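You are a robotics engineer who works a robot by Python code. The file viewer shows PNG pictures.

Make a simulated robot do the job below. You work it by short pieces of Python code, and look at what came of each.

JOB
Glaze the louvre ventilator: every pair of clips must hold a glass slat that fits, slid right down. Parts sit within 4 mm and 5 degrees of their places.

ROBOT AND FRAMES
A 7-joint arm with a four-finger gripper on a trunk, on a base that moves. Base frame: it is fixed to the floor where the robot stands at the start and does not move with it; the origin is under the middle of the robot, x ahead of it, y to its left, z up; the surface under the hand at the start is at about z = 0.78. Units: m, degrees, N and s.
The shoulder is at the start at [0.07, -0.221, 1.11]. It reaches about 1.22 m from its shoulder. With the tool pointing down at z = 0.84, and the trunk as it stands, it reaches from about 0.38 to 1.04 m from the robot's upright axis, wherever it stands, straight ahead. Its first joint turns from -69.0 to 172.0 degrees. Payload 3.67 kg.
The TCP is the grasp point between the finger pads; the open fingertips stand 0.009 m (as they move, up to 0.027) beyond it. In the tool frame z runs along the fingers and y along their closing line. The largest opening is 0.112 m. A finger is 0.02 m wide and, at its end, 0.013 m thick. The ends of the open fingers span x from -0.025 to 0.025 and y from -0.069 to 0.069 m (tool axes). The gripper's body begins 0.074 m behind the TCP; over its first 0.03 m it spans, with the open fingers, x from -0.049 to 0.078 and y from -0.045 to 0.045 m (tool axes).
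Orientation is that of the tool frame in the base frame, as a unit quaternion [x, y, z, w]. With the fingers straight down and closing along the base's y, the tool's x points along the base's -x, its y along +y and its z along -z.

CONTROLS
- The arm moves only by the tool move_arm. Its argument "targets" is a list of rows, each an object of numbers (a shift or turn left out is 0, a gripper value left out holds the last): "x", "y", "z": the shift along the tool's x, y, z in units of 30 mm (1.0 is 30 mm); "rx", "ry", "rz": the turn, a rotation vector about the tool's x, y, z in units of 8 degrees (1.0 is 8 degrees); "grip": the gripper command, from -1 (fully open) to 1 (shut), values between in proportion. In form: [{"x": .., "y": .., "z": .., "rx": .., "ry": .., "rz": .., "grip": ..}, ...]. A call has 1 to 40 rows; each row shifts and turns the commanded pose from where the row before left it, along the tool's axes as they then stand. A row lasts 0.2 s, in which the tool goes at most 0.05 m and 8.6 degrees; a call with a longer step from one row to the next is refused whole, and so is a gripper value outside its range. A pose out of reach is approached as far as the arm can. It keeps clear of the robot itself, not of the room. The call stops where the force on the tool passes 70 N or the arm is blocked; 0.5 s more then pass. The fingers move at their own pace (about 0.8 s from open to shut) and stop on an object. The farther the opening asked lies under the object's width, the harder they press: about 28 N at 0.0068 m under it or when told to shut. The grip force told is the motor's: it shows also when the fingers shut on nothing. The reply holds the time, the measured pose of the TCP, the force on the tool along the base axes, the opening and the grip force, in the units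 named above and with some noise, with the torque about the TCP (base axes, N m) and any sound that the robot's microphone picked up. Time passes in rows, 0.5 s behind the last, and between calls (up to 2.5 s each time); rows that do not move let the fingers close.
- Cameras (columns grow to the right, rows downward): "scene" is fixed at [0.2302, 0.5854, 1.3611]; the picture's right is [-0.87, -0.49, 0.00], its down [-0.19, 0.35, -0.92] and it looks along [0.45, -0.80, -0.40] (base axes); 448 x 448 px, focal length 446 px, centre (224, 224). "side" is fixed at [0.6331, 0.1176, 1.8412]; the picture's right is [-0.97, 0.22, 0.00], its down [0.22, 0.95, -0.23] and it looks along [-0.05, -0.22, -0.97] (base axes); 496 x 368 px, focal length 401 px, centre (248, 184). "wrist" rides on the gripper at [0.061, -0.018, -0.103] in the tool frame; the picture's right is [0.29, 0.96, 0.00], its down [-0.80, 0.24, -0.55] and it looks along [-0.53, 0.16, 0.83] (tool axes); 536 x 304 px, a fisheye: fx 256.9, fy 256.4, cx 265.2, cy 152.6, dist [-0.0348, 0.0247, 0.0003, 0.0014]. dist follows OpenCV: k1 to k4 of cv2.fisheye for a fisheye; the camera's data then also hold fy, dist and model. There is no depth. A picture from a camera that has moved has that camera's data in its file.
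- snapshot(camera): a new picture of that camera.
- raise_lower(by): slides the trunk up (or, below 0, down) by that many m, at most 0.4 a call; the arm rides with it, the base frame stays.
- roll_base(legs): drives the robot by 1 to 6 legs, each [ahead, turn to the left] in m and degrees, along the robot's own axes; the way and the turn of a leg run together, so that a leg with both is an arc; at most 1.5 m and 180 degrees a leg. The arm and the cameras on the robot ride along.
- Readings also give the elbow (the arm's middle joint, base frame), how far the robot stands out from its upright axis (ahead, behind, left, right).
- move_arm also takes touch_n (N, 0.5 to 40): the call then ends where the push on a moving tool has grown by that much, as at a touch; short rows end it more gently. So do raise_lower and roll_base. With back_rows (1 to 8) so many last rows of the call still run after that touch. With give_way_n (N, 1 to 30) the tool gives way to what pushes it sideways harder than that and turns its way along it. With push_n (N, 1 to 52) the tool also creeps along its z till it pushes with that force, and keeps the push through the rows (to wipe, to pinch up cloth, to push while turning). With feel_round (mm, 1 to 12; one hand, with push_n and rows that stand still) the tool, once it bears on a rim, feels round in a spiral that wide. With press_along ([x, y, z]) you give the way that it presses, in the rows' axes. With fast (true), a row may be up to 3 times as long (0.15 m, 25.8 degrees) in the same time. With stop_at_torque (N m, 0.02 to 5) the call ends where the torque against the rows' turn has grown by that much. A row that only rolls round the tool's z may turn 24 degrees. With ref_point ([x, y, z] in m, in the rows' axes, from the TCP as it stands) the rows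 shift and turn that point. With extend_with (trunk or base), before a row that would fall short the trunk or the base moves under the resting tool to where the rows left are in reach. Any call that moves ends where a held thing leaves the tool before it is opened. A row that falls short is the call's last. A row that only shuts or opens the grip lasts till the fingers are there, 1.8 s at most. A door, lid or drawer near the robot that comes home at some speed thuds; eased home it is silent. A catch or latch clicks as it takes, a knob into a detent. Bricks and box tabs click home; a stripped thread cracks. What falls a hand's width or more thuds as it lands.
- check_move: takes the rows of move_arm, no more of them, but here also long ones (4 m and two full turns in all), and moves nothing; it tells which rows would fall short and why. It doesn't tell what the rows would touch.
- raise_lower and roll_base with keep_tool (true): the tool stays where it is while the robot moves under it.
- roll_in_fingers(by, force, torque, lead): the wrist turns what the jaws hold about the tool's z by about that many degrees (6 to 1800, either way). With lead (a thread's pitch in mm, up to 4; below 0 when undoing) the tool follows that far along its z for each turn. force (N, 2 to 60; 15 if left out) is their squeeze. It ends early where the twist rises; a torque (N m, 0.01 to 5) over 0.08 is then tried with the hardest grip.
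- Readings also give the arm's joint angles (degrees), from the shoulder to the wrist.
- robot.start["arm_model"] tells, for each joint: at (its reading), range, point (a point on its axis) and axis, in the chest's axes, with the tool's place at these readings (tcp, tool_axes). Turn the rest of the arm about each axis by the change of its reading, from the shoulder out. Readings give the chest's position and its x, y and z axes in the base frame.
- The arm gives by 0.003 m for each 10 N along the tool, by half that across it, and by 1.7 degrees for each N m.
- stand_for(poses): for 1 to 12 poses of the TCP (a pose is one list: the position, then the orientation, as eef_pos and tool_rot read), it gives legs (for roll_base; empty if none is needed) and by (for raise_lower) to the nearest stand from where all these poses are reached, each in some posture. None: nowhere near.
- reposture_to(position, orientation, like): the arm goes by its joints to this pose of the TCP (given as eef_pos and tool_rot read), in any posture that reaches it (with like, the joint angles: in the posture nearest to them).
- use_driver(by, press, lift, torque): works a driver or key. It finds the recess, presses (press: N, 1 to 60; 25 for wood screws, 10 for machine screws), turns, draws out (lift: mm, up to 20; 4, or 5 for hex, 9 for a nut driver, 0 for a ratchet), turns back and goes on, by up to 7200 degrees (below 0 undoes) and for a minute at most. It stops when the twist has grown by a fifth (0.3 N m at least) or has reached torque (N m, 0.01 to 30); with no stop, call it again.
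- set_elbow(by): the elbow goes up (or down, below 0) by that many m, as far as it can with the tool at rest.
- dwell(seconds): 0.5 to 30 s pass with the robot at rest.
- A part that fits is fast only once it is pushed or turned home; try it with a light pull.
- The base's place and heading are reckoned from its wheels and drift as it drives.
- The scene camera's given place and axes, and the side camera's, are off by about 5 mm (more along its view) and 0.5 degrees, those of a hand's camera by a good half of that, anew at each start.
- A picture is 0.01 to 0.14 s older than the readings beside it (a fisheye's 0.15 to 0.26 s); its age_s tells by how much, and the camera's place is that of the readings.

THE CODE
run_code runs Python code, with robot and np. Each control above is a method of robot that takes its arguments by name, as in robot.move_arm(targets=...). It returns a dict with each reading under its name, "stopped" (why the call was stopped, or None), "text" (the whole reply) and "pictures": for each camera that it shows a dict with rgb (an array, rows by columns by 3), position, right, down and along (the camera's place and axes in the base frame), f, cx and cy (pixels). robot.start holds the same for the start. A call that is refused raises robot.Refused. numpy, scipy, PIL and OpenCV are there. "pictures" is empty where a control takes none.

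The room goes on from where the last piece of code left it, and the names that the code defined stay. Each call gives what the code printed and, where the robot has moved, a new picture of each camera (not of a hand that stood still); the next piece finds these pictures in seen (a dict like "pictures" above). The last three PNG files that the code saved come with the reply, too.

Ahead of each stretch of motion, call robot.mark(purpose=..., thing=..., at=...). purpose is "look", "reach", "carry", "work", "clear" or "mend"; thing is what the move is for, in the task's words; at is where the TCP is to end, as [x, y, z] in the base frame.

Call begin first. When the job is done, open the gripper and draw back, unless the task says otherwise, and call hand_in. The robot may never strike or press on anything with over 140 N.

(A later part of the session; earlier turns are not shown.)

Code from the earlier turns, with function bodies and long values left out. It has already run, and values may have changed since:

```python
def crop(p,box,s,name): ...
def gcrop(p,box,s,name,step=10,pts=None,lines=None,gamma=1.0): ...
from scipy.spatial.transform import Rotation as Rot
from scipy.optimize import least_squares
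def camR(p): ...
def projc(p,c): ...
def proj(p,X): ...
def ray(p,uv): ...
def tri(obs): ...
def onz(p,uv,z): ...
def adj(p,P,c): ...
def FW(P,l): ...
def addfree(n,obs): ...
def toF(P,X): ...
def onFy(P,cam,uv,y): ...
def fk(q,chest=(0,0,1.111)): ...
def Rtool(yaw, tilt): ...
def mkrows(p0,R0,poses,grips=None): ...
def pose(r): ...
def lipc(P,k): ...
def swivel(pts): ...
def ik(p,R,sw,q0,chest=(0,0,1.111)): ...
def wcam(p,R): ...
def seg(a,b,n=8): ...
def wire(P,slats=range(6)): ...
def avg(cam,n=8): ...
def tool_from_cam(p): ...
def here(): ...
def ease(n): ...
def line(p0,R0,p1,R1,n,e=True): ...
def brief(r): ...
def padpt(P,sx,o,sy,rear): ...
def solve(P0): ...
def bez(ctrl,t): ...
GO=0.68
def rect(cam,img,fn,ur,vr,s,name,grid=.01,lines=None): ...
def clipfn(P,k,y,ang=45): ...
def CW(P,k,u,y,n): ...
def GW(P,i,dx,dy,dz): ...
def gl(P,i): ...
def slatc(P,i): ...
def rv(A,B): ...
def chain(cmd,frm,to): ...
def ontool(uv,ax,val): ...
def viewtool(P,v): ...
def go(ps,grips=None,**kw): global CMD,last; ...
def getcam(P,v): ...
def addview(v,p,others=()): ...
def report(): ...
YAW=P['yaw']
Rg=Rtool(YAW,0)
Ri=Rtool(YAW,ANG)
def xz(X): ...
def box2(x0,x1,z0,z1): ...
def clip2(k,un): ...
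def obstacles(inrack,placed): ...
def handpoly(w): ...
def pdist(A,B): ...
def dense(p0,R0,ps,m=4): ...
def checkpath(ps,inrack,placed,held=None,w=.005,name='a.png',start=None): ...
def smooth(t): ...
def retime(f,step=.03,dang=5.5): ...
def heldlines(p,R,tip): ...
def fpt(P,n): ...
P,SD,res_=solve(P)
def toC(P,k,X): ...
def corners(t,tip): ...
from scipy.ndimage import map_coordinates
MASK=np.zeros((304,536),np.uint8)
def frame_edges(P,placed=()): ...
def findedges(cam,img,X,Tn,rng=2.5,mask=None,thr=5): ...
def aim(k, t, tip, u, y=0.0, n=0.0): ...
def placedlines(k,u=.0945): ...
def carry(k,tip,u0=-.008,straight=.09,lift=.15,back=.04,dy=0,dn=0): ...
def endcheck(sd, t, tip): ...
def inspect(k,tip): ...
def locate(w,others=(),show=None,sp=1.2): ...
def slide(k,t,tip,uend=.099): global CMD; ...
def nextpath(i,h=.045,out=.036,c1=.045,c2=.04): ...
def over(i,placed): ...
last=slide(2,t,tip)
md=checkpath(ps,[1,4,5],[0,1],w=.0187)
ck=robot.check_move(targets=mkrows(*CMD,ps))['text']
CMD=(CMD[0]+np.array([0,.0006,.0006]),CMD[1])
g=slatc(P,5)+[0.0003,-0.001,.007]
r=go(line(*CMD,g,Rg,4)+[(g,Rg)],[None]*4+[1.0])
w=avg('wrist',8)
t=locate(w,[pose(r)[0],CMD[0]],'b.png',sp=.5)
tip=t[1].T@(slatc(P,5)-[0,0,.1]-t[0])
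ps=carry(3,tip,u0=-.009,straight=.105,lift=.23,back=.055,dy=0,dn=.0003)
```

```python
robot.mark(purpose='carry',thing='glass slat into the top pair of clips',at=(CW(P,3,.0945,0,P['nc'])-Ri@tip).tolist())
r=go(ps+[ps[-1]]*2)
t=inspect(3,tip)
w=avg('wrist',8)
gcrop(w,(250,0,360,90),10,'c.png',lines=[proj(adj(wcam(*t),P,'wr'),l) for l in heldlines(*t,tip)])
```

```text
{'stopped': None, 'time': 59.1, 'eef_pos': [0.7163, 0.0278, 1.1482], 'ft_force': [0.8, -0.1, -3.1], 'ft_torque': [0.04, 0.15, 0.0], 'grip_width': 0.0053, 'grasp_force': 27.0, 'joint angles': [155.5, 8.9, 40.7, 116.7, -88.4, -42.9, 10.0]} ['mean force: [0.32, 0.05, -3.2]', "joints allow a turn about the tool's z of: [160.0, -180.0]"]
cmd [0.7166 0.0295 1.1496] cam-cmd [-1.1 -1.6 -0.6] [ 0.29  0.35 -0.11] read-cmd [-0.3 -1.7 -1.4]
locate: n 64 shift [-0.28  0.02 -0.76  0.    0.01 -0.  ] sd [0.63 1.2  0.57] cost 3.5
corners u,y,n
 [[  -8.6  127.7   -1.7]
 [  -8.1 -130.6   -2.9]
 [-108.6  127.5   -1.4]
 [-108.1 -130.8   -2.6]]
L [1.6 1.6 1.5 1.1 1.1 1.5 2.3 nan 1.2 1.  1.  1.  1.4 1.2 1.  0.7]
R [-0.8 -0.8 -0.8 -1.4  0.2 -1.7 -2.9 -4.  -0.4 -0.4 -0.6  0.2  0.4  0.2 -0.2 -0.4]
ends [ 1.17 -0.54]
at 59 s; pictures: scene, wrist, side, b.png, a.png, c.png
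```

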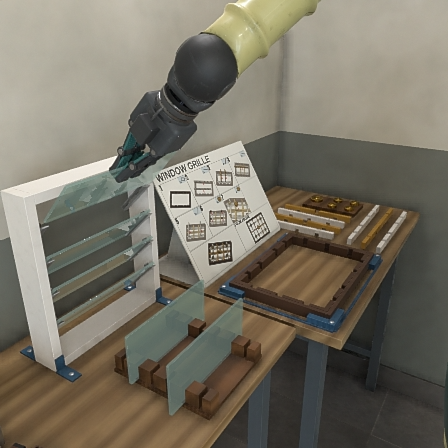

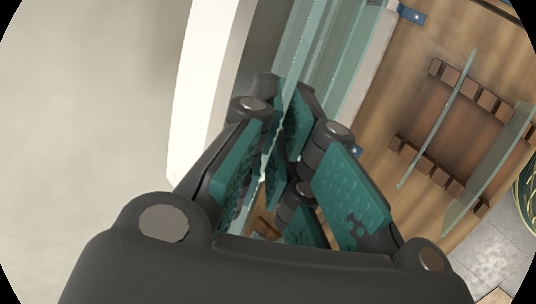

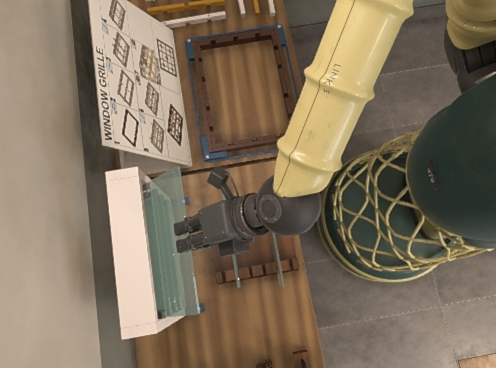

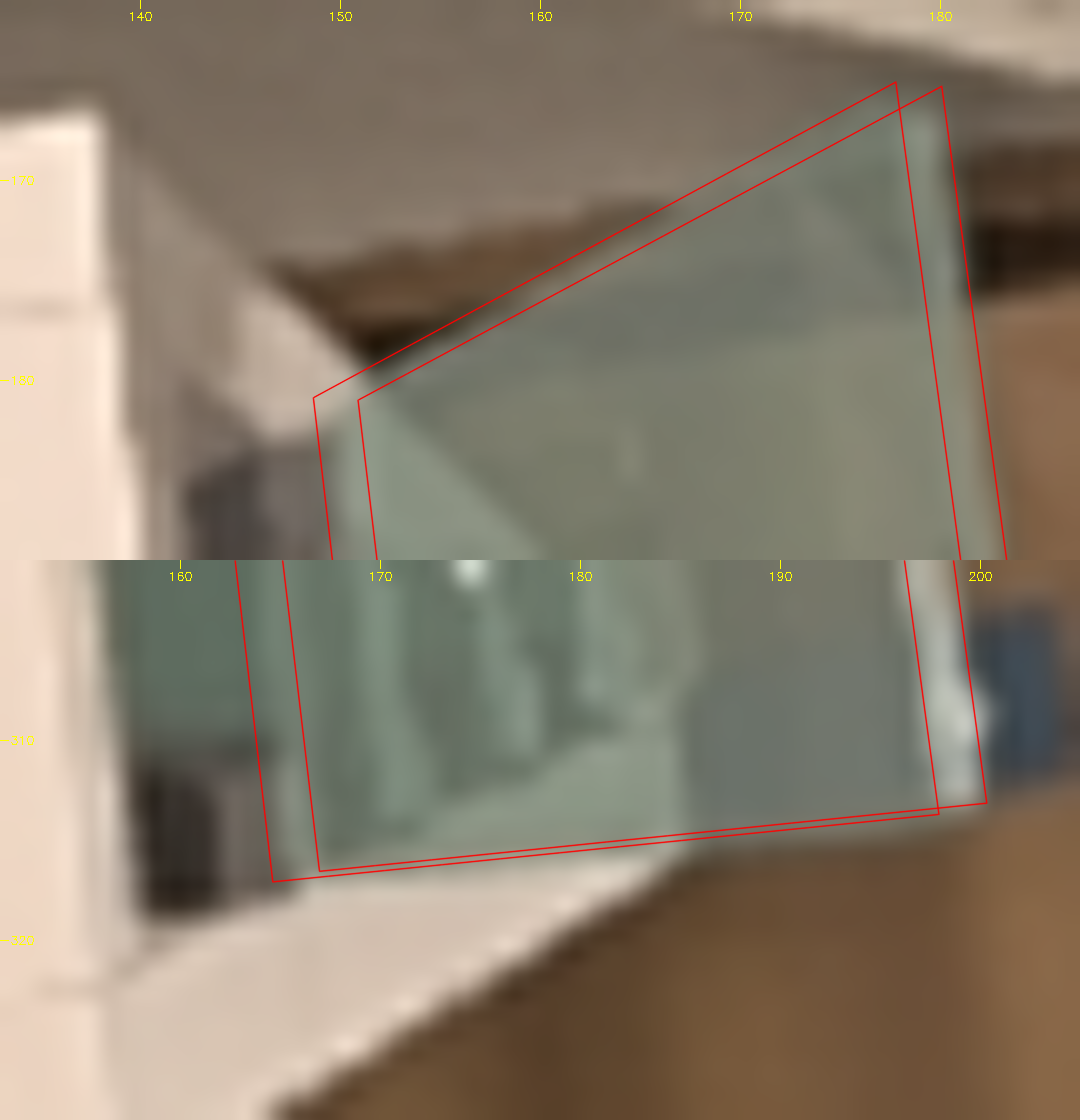

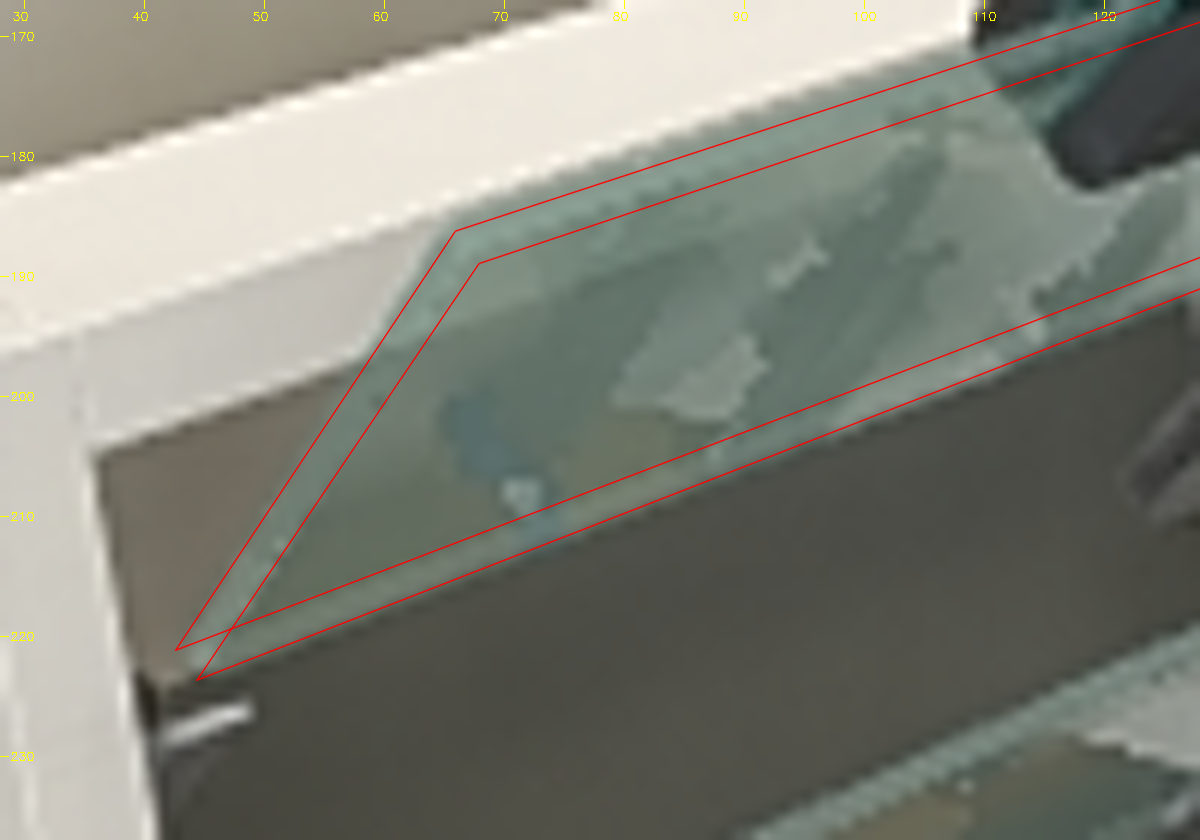

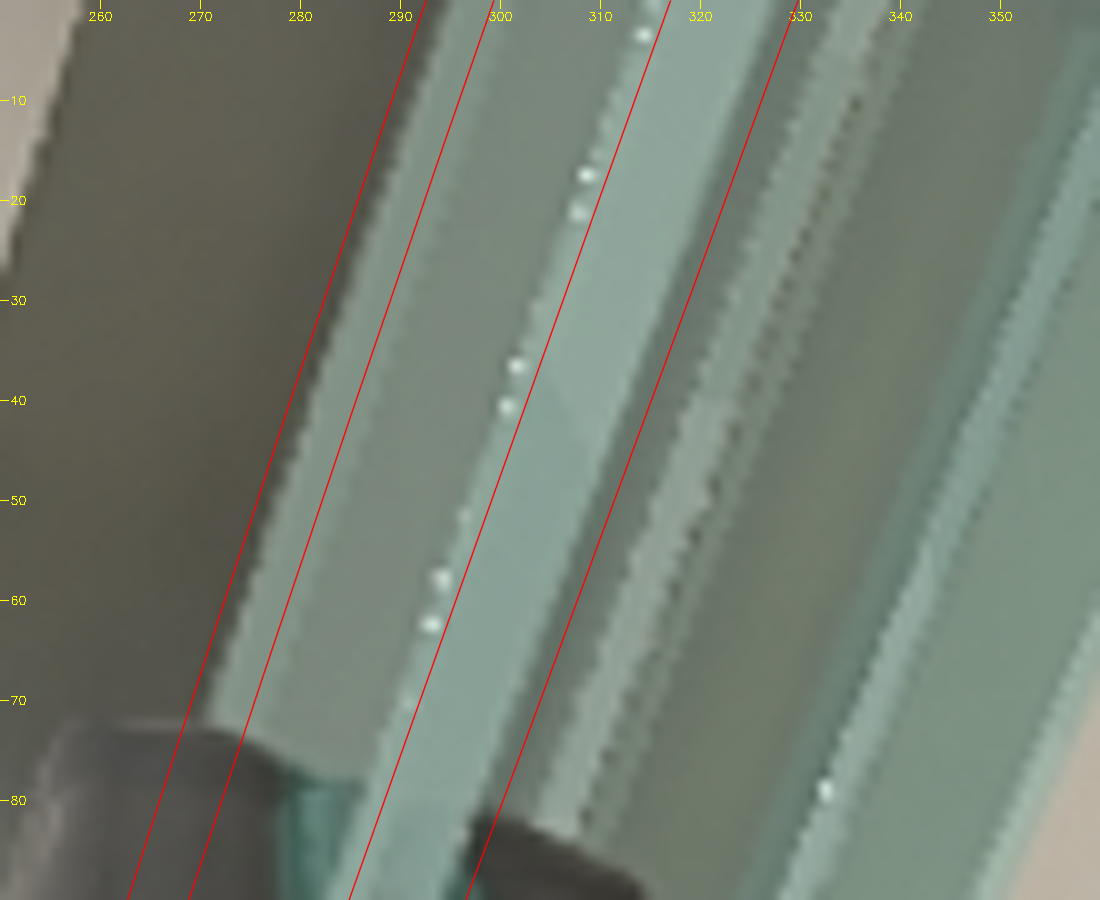

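```python
sdl=avg('side',6);scl=avg('scene',6);wl=avg('wrist',10)
t0=tool_from_cam(wl);pm=(t0[0]+pose(last)[0])/2
Xf,Tf,IDf=frame_edges(P)
ex=[(FW(P,[0,-.12,P['H']]),FW(P,[0,.12,P['H']])),(FW(P,[P['D'],-.12,P['H']]),FW(P,[P['D'],.12,P['H']]))]
for j,(a,b) in enumerate(ex):
    Xf=np.vstack([Xf,np.linspace(a,b,40)]);Tf=np.vstack([Tf,np.tile((b-a)/np.linalg.norm(b-a),(40,1))]);IDf=np.r_[IDf,[30+j]*40]
hand=lambda x:(pm+x[:3]*1e-3,Rot.from_rotvec(np.radians(x[3:6])).as_matrix()@t0[1])
def glass(x):  # origin: middle of the rear edge
    p,R=hand(x);return p+R@(np.array([-.0015,0,.0063])+x[6:9]*1e-3),R@Rot.from_rotvec(np.radians([x[9],x[10],0])).as_matrix()
h=.1287
def E(a,b,n): a=np.array(a);b=np.array(b);return np.linspace(a,b,n),np.tile((b-a)/np.linalg.norm(b-a),(n,1))
G=[('w',E((.035,-.0025,.1),(.055,-.0025,.1),8)),('w',E((.033,-.0025,0),(.055,-.0025,0),8)),('w',E((.035,.0025,0),(.055,.0025,0),8)),
('sc0',E((-.12,-.0025,0),(-.05,-.0025,0),12)),('sc0',E((-.12,.0025,.1),(.05,.0025,.1),24)),('sc0',E((-h,-.0025,.005),(-h,-.0025,.09),12)),
('sd0',E((-h,0,.04),(-h,0,.095),12)),('sd0',E((h,0,.02),(h,0,.09),12)),('sd0',E((-.1,.0025,0),(-.035,.0025,0),10)),('sd0',E((.035,.0025,0),(.12,.0025,0),10)),('sd0',E((-.11,-.0025,.1),(.11,-.0025,.1),20))]
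def sets(x):
    wc=adj(wcam(*hand(x)),P,'wr');g=glass(x);o=[(wc,wl['f32'],Xf[IDf==i],Tf[IDf==i],MASK) for i in np.unique(IDf)]
    for v,(X,T) in G: o.append((wc if v=='w' else getcam(P,v),{'w':wl,'sc0':scl,'sd0':sdl}[v]['f32'],X@g[1].T+g[0],T@g[1].T,None))
    return o
x=np.zeros(11);x[9]=-1.3;x[7]=-.3
for rng in(2,1.3):
    Fd=[]
    for c,im,X,T,m in sets(x):
        try: Fd.append(findedges(c,im,X,T,rng,m,3))
        except Exception: Fd.append((np.zeros(len(X),bool),None,None))
    def parts(x): return [((proj(s[0],s[2][ok])-uv[ok])*nn[ok]).sum(1) for s,(ok,uv,nn) in zip(sets(x),Fd) if ok.sum()>2]
    def res(x):
        return np.r_[np.concatenate([np.sign(e)*1.5*np.sqrt(np.log1p((e/.4/1.5)**2))/np.sqrt(max(len(e)/3,1)) for e in parts(x)]),x[:3]/.7,x[3:6]/.07,x[6]/1.2,(x[7]+.012*np.radians(-x[9])*1e3)/.3,x[8]/1,x[9]/2,x[10]/.3]
    s=least_squares(res,x);x=s.x
print(x.round(2),[round(float(np.median(e)),2) for e in parts(x)])
gp,gR=glass(x)
print((toC(P,3,np.array([gp+gR@[a,0,z] for z in(.1,0) for a in(-h,h)]))*1e3).round(1))
Rwant=Rtool(YAW,44.8);print('rot err',rv(gR,Rwant))
wc=adj(wcam(*hand(x)),P,'wr')
gcrop(wl,(340,0,536,200),6,'a.png',pts=[proj(wc,fpt(P,n))[0] for n in('screwRf','screwLf','g1rt','g1lt','sillRf')])
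```

```text
[-0.08  0.15 -0.39  0.02  0.06 -0.01 -0.48 -0.63 -1.22 -1.51 -0.18] [-0.42, -0.46, 0.3, 0.08, -0.41, -0.07, -0.01, 0.05, 0.61, 0.09, -0.01, 0.41, -0.69, 0.1, 0.0, 0.12]
[[ -10.4  128.2   -2.7]
 [  -9.1 -129.2   -4. ]
 [-110.4  127.6    0.3]
 [-109.  -129.8   -1. ]]
rot err [0.5252 1.8548 0.0141]
at 59 s; pictures: a.png
```

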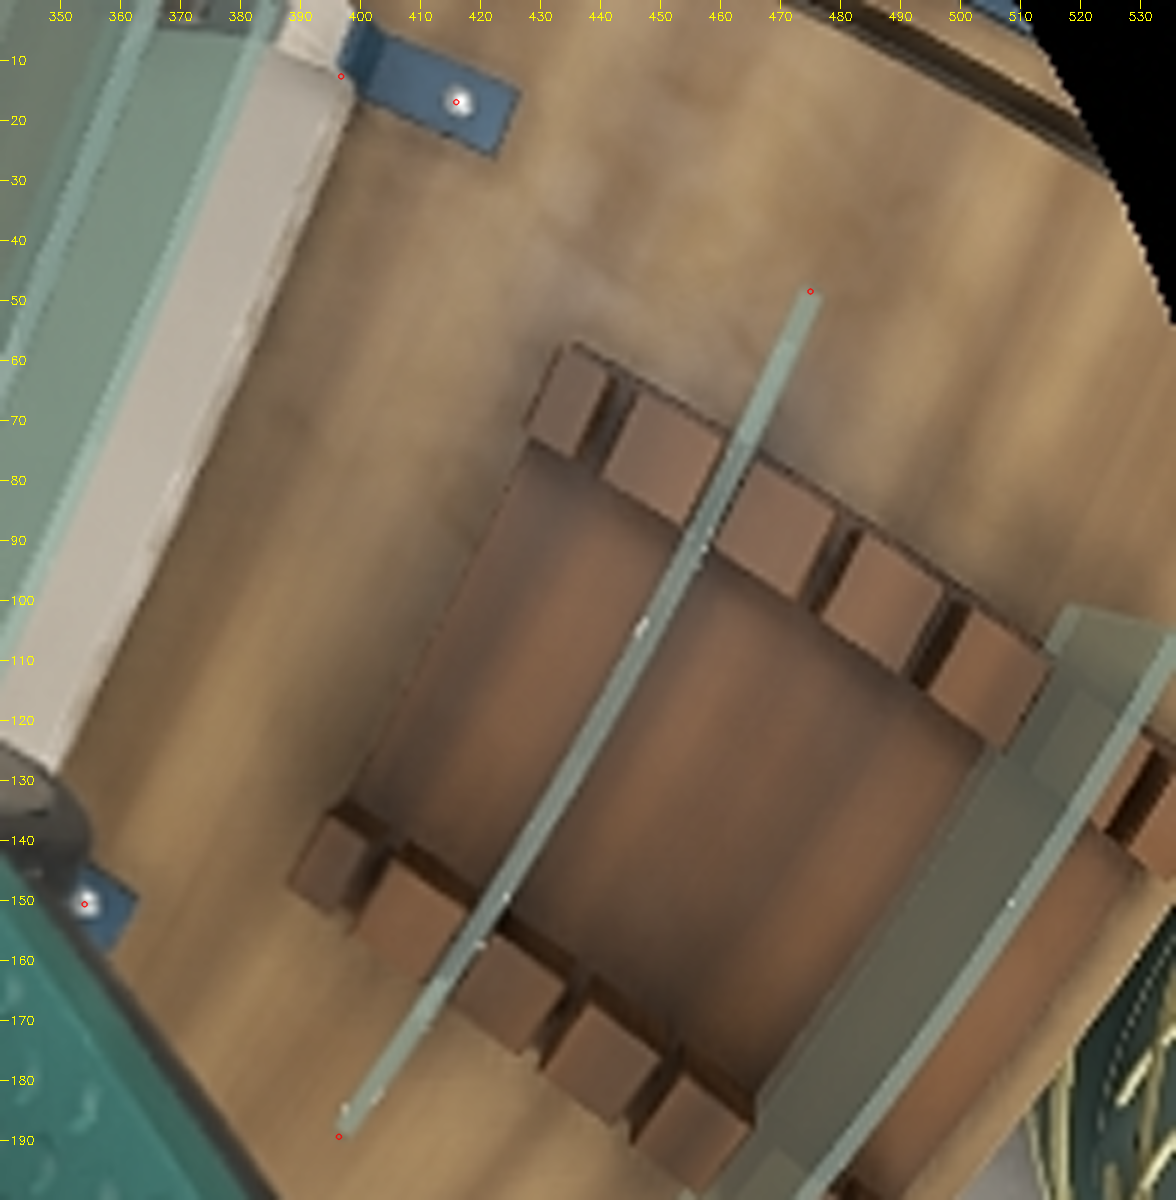

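```python
dR=Rot.from_rotvec(-np.radians([.38,1.72,0.0])).as_matrix()
hp,hR=hand(x);tipw=gp+gR@[0,0,.1];tip=hR.T@(tipw-hp);print(tip)
Rn=dR@CMD[1]
def aim3(u): return CMD[0]+(CW(P,3,u,-.0002,P['nc']-.0001)-dR@hR@tip)-hp
qa=aim3(-.005);qb=aim3(.099)
robot.mark(purpose='work',thing='glass slat, slid down the top pair of clips',at=aim3(.095).tolist())
r=robot.move_arm(targets=mkrows(*CMD,line(*CMD,qa,Rn,2,False)+line(qa,Rn,qb,Rn,21,False)),touch_n=5);brief(r);last=r
m=(here()[0]+pose(r)[0])/2;print((toC(P,3,m+here()[1]@tip)*1e3).round(1))
d=(qb-qa)/np.linalg.norm(qb-qa);CMD=(qa+d*((m-qa)@d) if r['stopped'] else qb,Rn)
gcrop(avg('scene',3),(20,130,170,280),8,'a.png');gcrop(avg('side',3),(130,165,230,330),7,'b.png')
```

```text
[-0.0023  0.002   0.105 ]
{'stopped': "stopped in row 23: the force on the tool changed by as much as was asked; the commanded pose now lies on the row's line, as far along as the tool got", 'time': 64.6, 'eef_pos': [0.7898, 0.0243, 1.0735], 'ft_force': [-1.9, 1.3, -0.8], 'ft_torque': [0.07, 0.11, 0.03], 'grip_width': 0.0053, 'grasp_force': 26.9, 'joint angles': [146.7, 5.1, 35.7, 111.4, -101.0, -39.3, 18.7]} ["joints allow a turn about the tool's z of: [160.0, -190.0]", "stopped in row 23: the force on the tool changed by as much as was asked; the commanded pose now lies on the row's line, as far along as the tool got"]
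[95.1  0.   1. ]
at 65 s; pictures: scene, wrist, side, a.png, b.png
```

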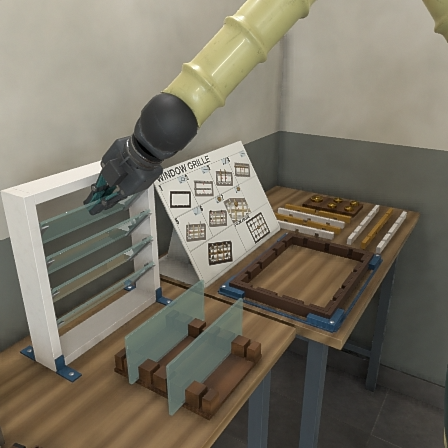

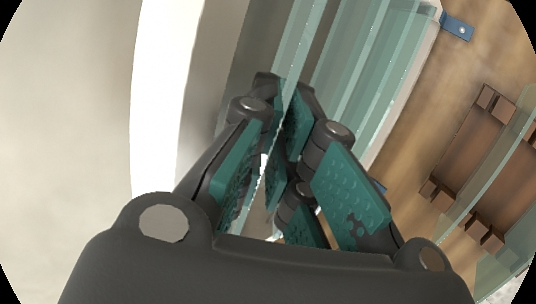

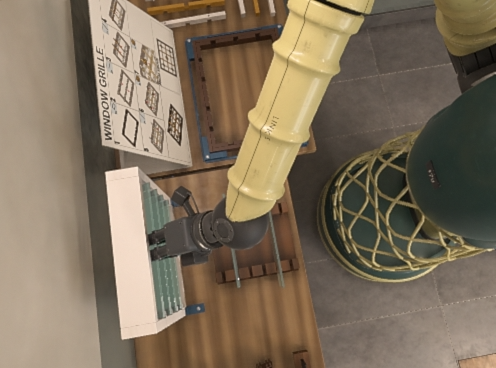

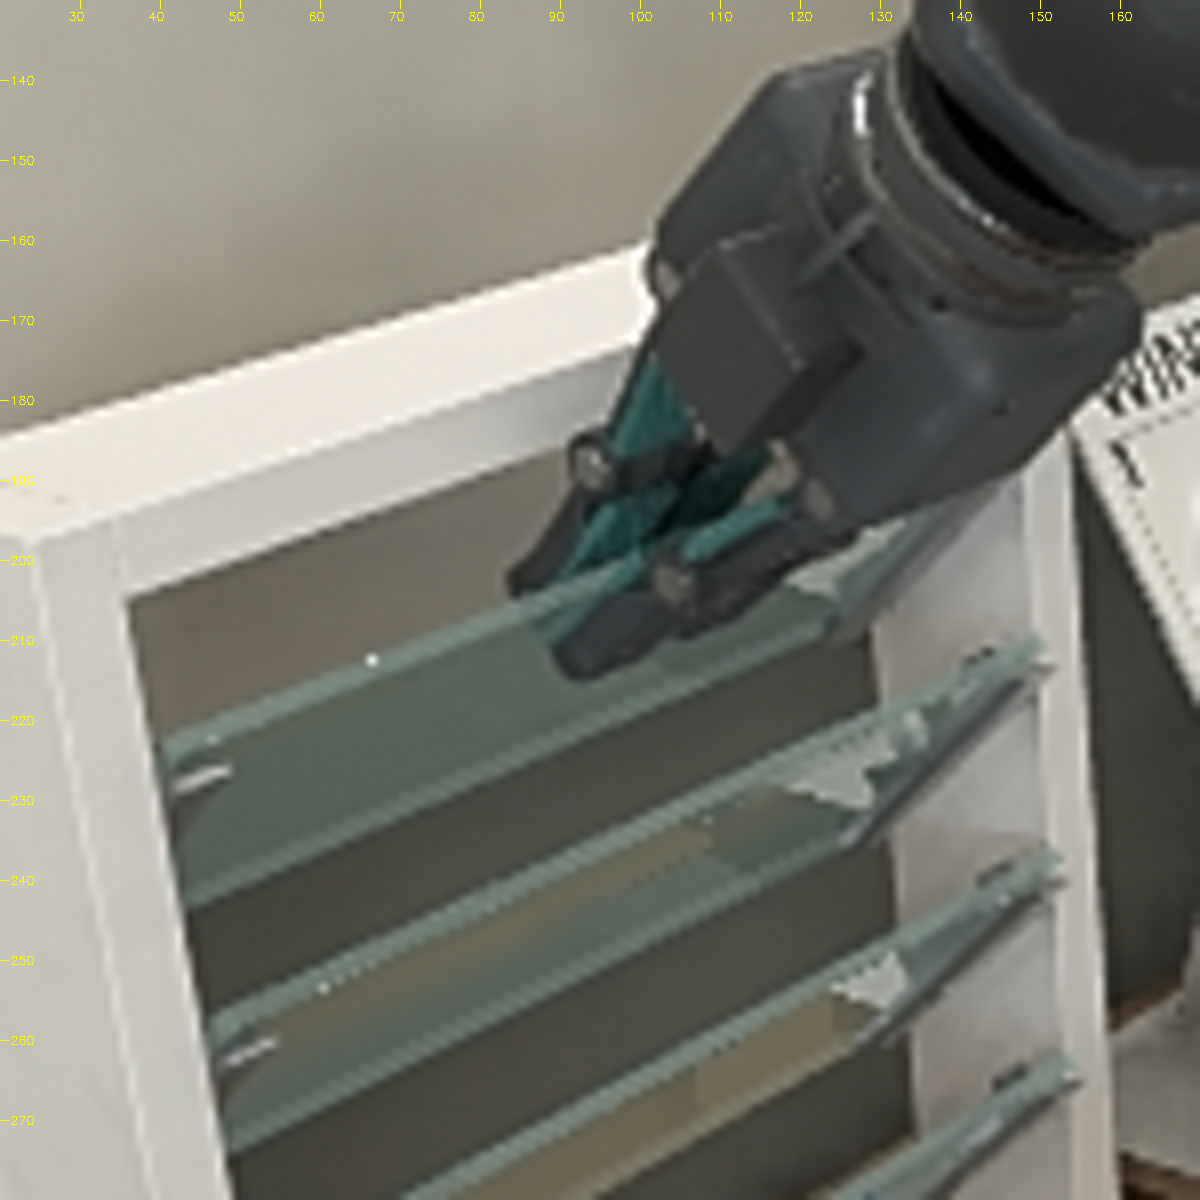

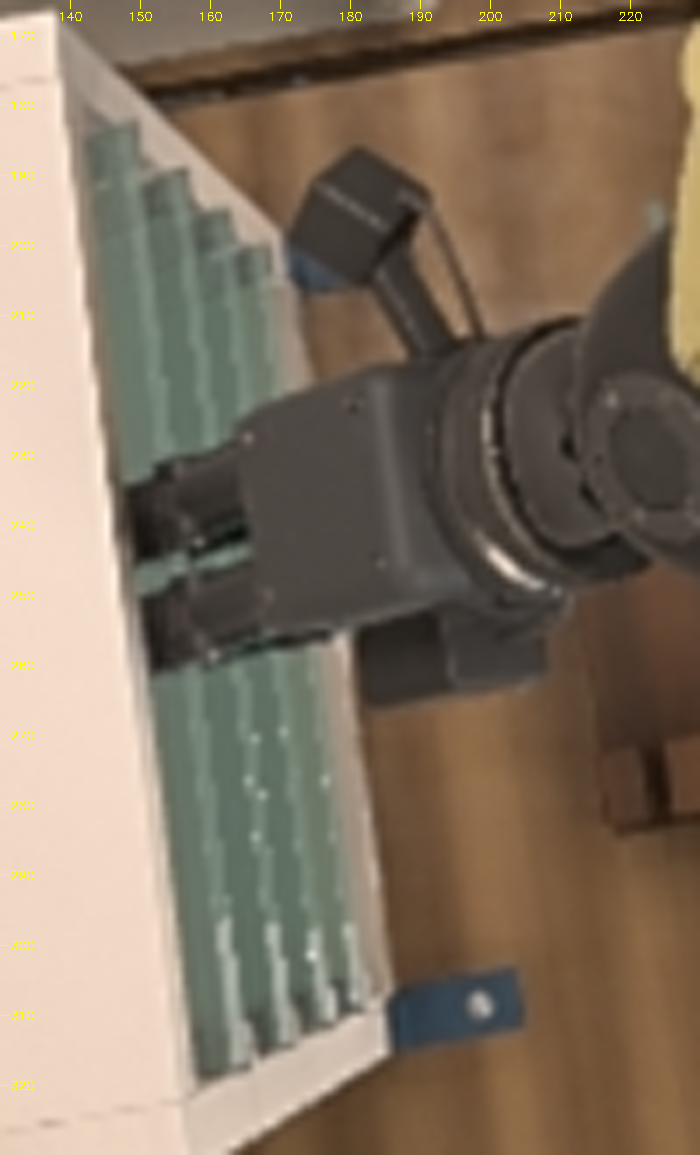

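```python
end=CMD[0]-Ri[:,2]*.16
ps=line(*CMD,end,Rn,9);gr=[(-1. if np.linalg.norm(p-CMD[0])>.10 else None) for p,_ in ps]
ck=robot.check_move(targets=mkrows(*CMD,ps))['text'];print(ck,gr);assert 'every row' in ck
robot.mark(purpose='clear',thing='glass slat in the top pair of clips',at=end.tolist())
r=go([CMD]+ps,[0.765]+gr)
scf=avg('scene',6);sdf=avg('side',6)
cc=getcam(P,'sc0');cs=getcam(P,'sd0')
for k in range(4):
    o=[]
    for ya,yb in((-.11,-.05),(.05,.11)):
        row=[]
        for cam,im,u,n,dirn in((cs,sdf,-.005,-.0025,(1,0)),(cc,scf,-.005,.0025,(0,1)),(cc,scf,.095,-.0025,(0,1))):
            ys=np.linspace(ya,yb,12)-(.09 if u>0 and ya>0 else 0)
            X=np.array([CW(P,k,u,y,P['nc']+n) for y in ys]);X2=np.array([CW(P,k,u+dirn[0]*1e-3,y,P['nc']+n+dirn[1]*1e-3) for y in ys]);T=np.tile(-Rg[:,0],(12,1))
            ok,uv,nn=findedges(cam,im['f32'],X,T,1.5,None,3)
            row.append(round(float(np.median((((uv-proj(cam,X))*nn).sum(1)/((proj(cam,X2)-proj(cam,X))*nn).sum(1))[ok])),1) if ok.any() else None)
        o.append(row)
    print('slat',k,'mm off (along slot, top edge across, lower edge across) right,left',o)
gcrop(scf,(0,140,280,430),4.3,'a.png');gcrop(scf,(105,170,170,300),9,'b.png');gcrop(sdf,(100,160,310,345),6,'c.png')
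```

```text
every row is in reach [None, None, None, None, None, -1.0, -1.0, -1.0, -1.0]
{'stopped': None, 'time': 67.3, 'eef_pos': [0.6766, 0.0307, 1.1868], 'ft_force': [0.5, 0.9, 1.1], 'ft_torque': [0.01, 0.0, -0.02], 'grip_width': 0.112, 'grasp_force': 0.1, 'joint angles': [158.4, 12.2, 45.4, 120.0, -88.3, -48.1, 10.4]} ["joints allow a turn about the tool's z of: [160.0, -180.0]"]
cmd [0.678  0.0325 1.1881] cam-cmd [-1.4 -1.8 -2.2] [ 0.12 -0.19  0.23] read-cmd [-1.4 -1.8 -1.3]
slat 0 mm off (along slot, top edge across, lower edge across) right,left [[4.5, -0.8, -0.9], [4.3, -0.9, -0.7]]
slat 1 mm off (along slot, top edge across, lower edge across) right,left [[5.4, -1.3, -1.1], [4.9, -1.0, -1.0]]
slat 2 mm off (along slot, top edge across, lower edge across) right,left [[-1.1, -1.2, -0.9], [-1.8, -0.9, -1.0]]
slat 3 mm off (along slot, top edge across, lower edge across) right,left [[-1.0, -1.3, -0.8], [-1.3, -1.1, -0.6]]
at 67 s; pictures: scene, wrist, side, a.png, b.png, c.png
```

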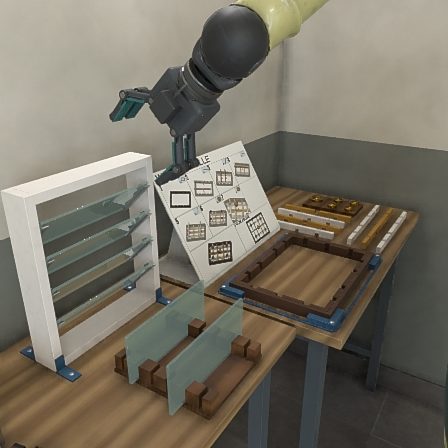

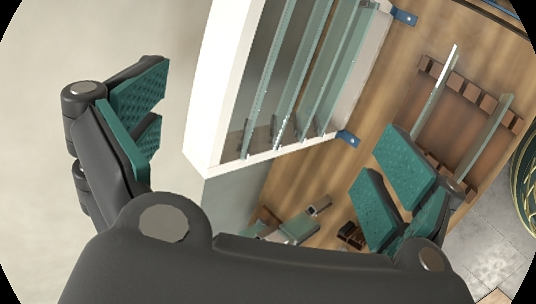

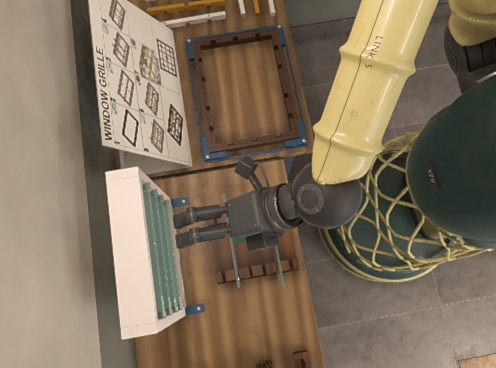

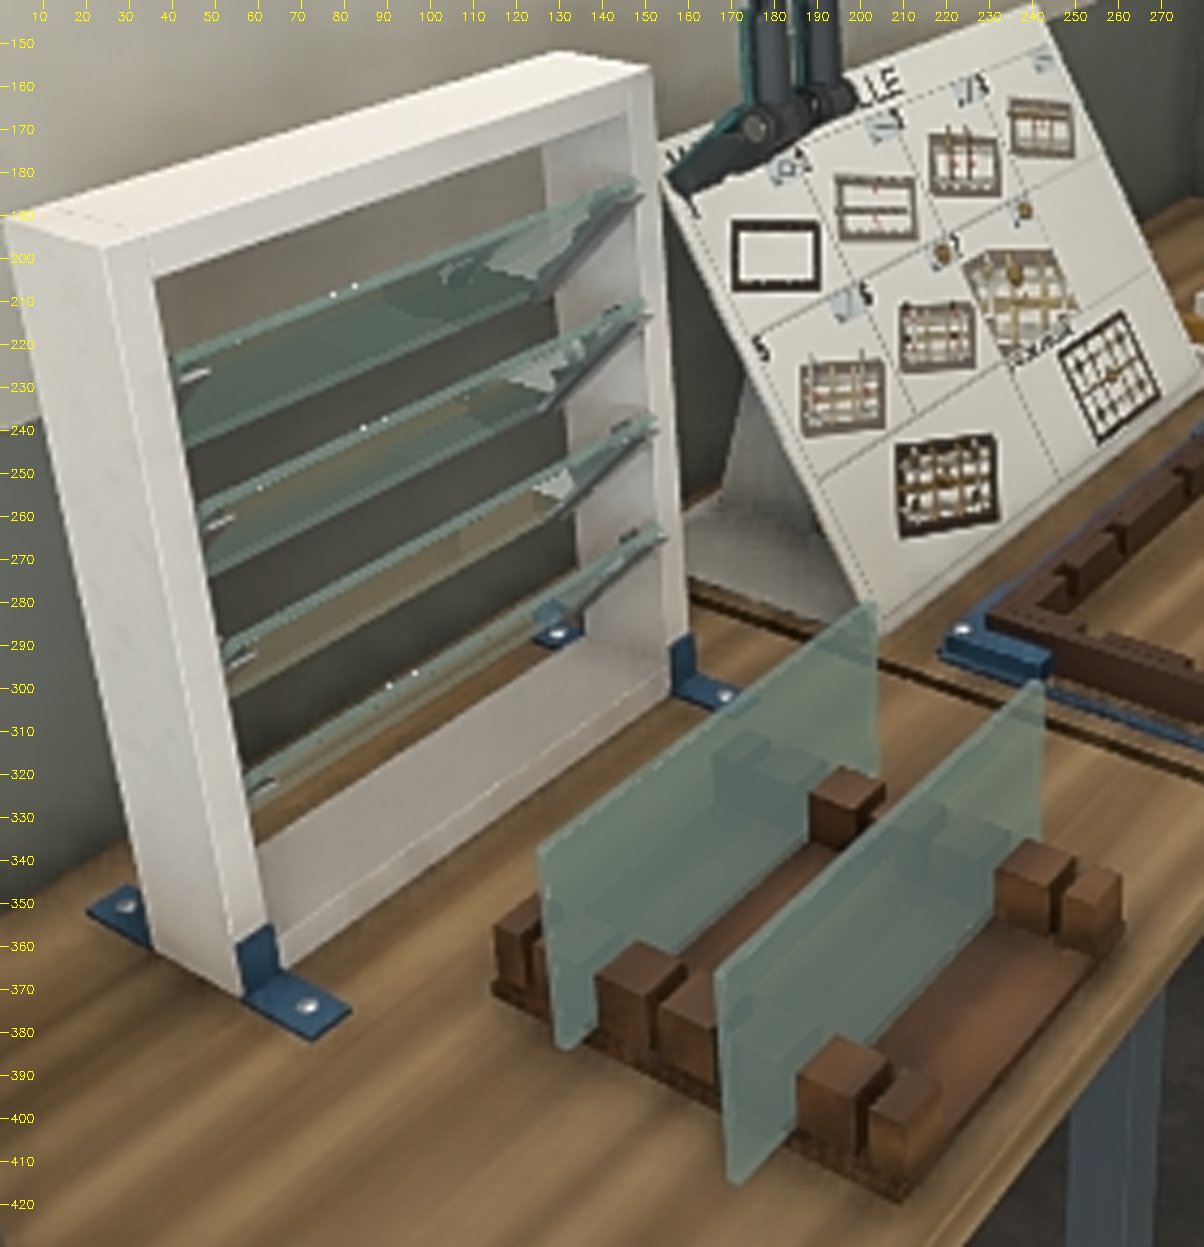

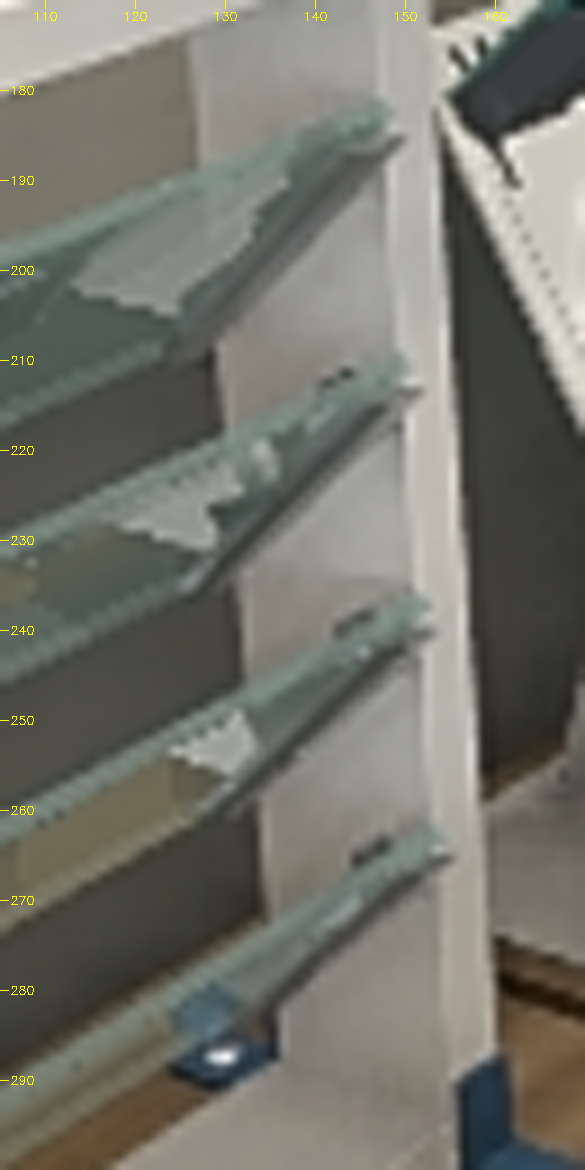

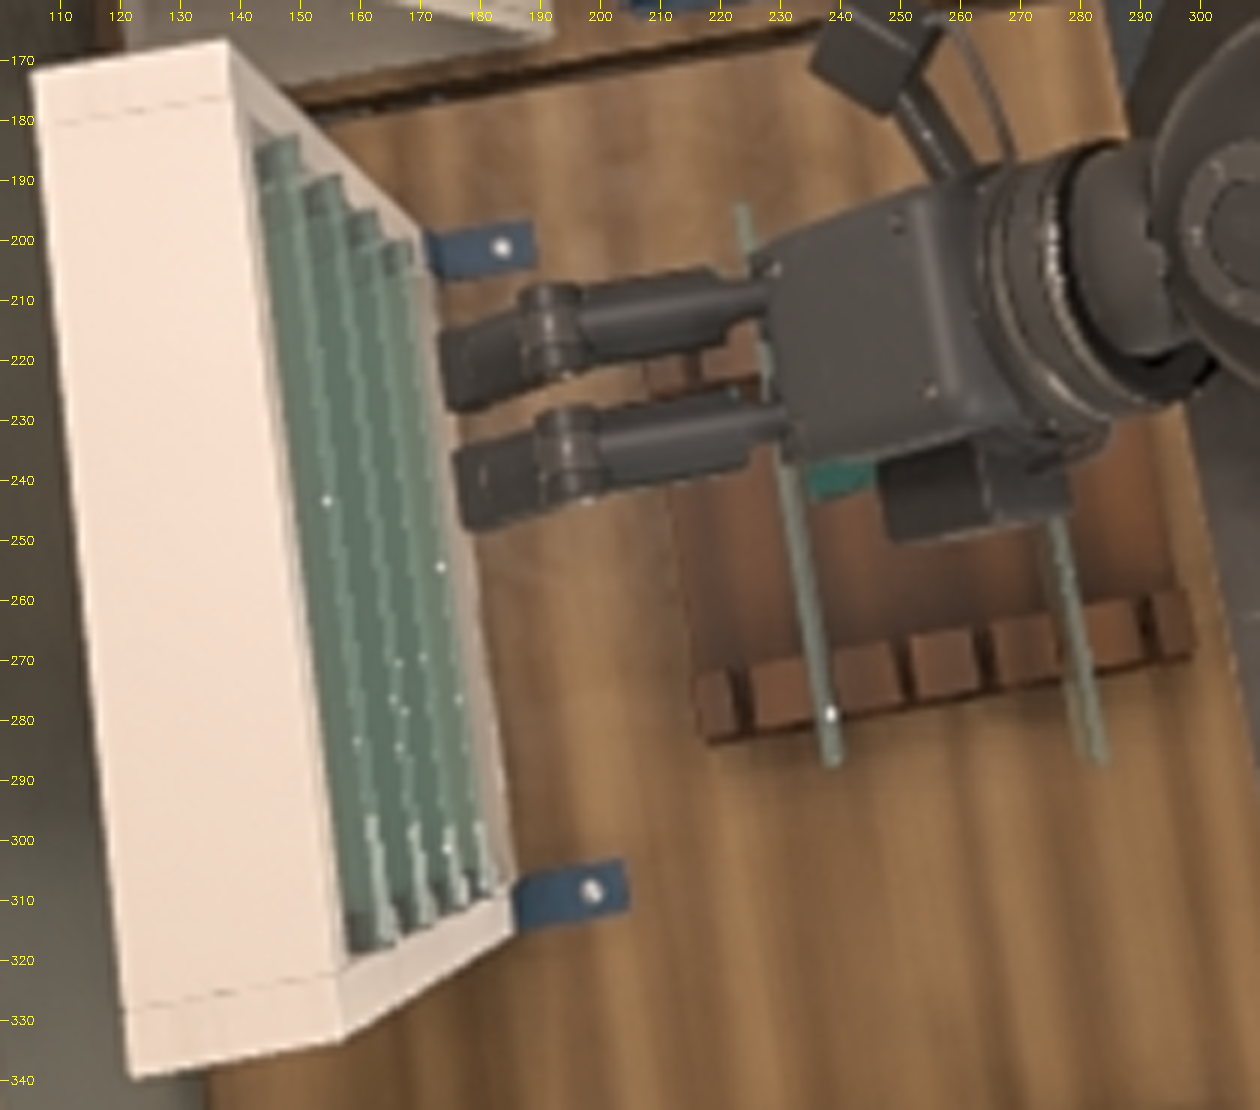

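```python
us=np.arange(-.014,.005,.00025);g=sdf['f32'][...,1]-.5*sdf['f32'][...,0]
for k in range(4):
    o=[]
    for ya,yb in((-.11,-.04),(.04,.115)):
        pr=[]
        for u in us:
            uv=proj(cs,np.array([CW(P,k,u,y,P['nc']-.0007) for y in np.linspace(ya,yb,40)]))-.5
            pr.append(map_coordinates(g,[uv[:,1],uv[:,0]],order=3).mean())
        o.append(round((us[np.argmax(pr)]+.1)*1e3,1))
    print('slat',k,'depth of lower edge, right/left (stop at about 95 mm):',o)
gcrop(avg('wrist',8),(200,0,400,190),6,'a.png')
```

```text
slat 0 depth of lower edge, right/left (stop at about 95 mm): [np.float64(95.5), np.float64(94.8)]
slat 1 depth of lower edge, right/left (stop at about 95 mm): [np.float64(95.0), np.float64(94.8)]
slat 2 depth of lower edge, right/left (stop at about 95 mm): [np.float64(95.3), np.float64(94.3)]
slat 3 depth of lower edge, right/left (stop at about 95 mm): [np.float64(95.3), np.float64(94.5)]
at 67 s; pictures: a.png
```

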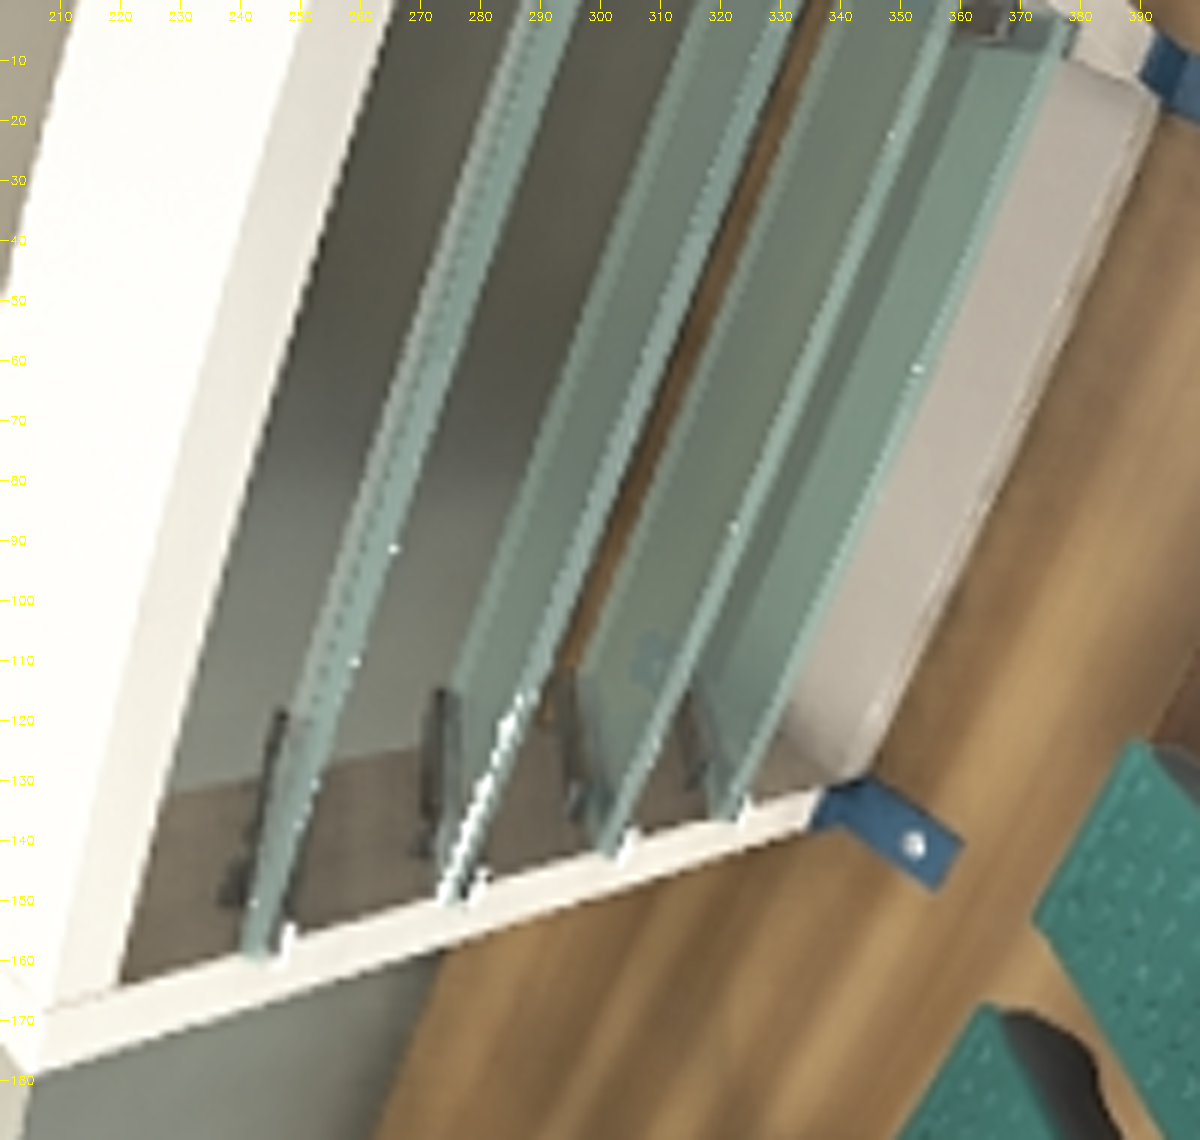

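Request:
hand_in()

```text
Handed in.
```

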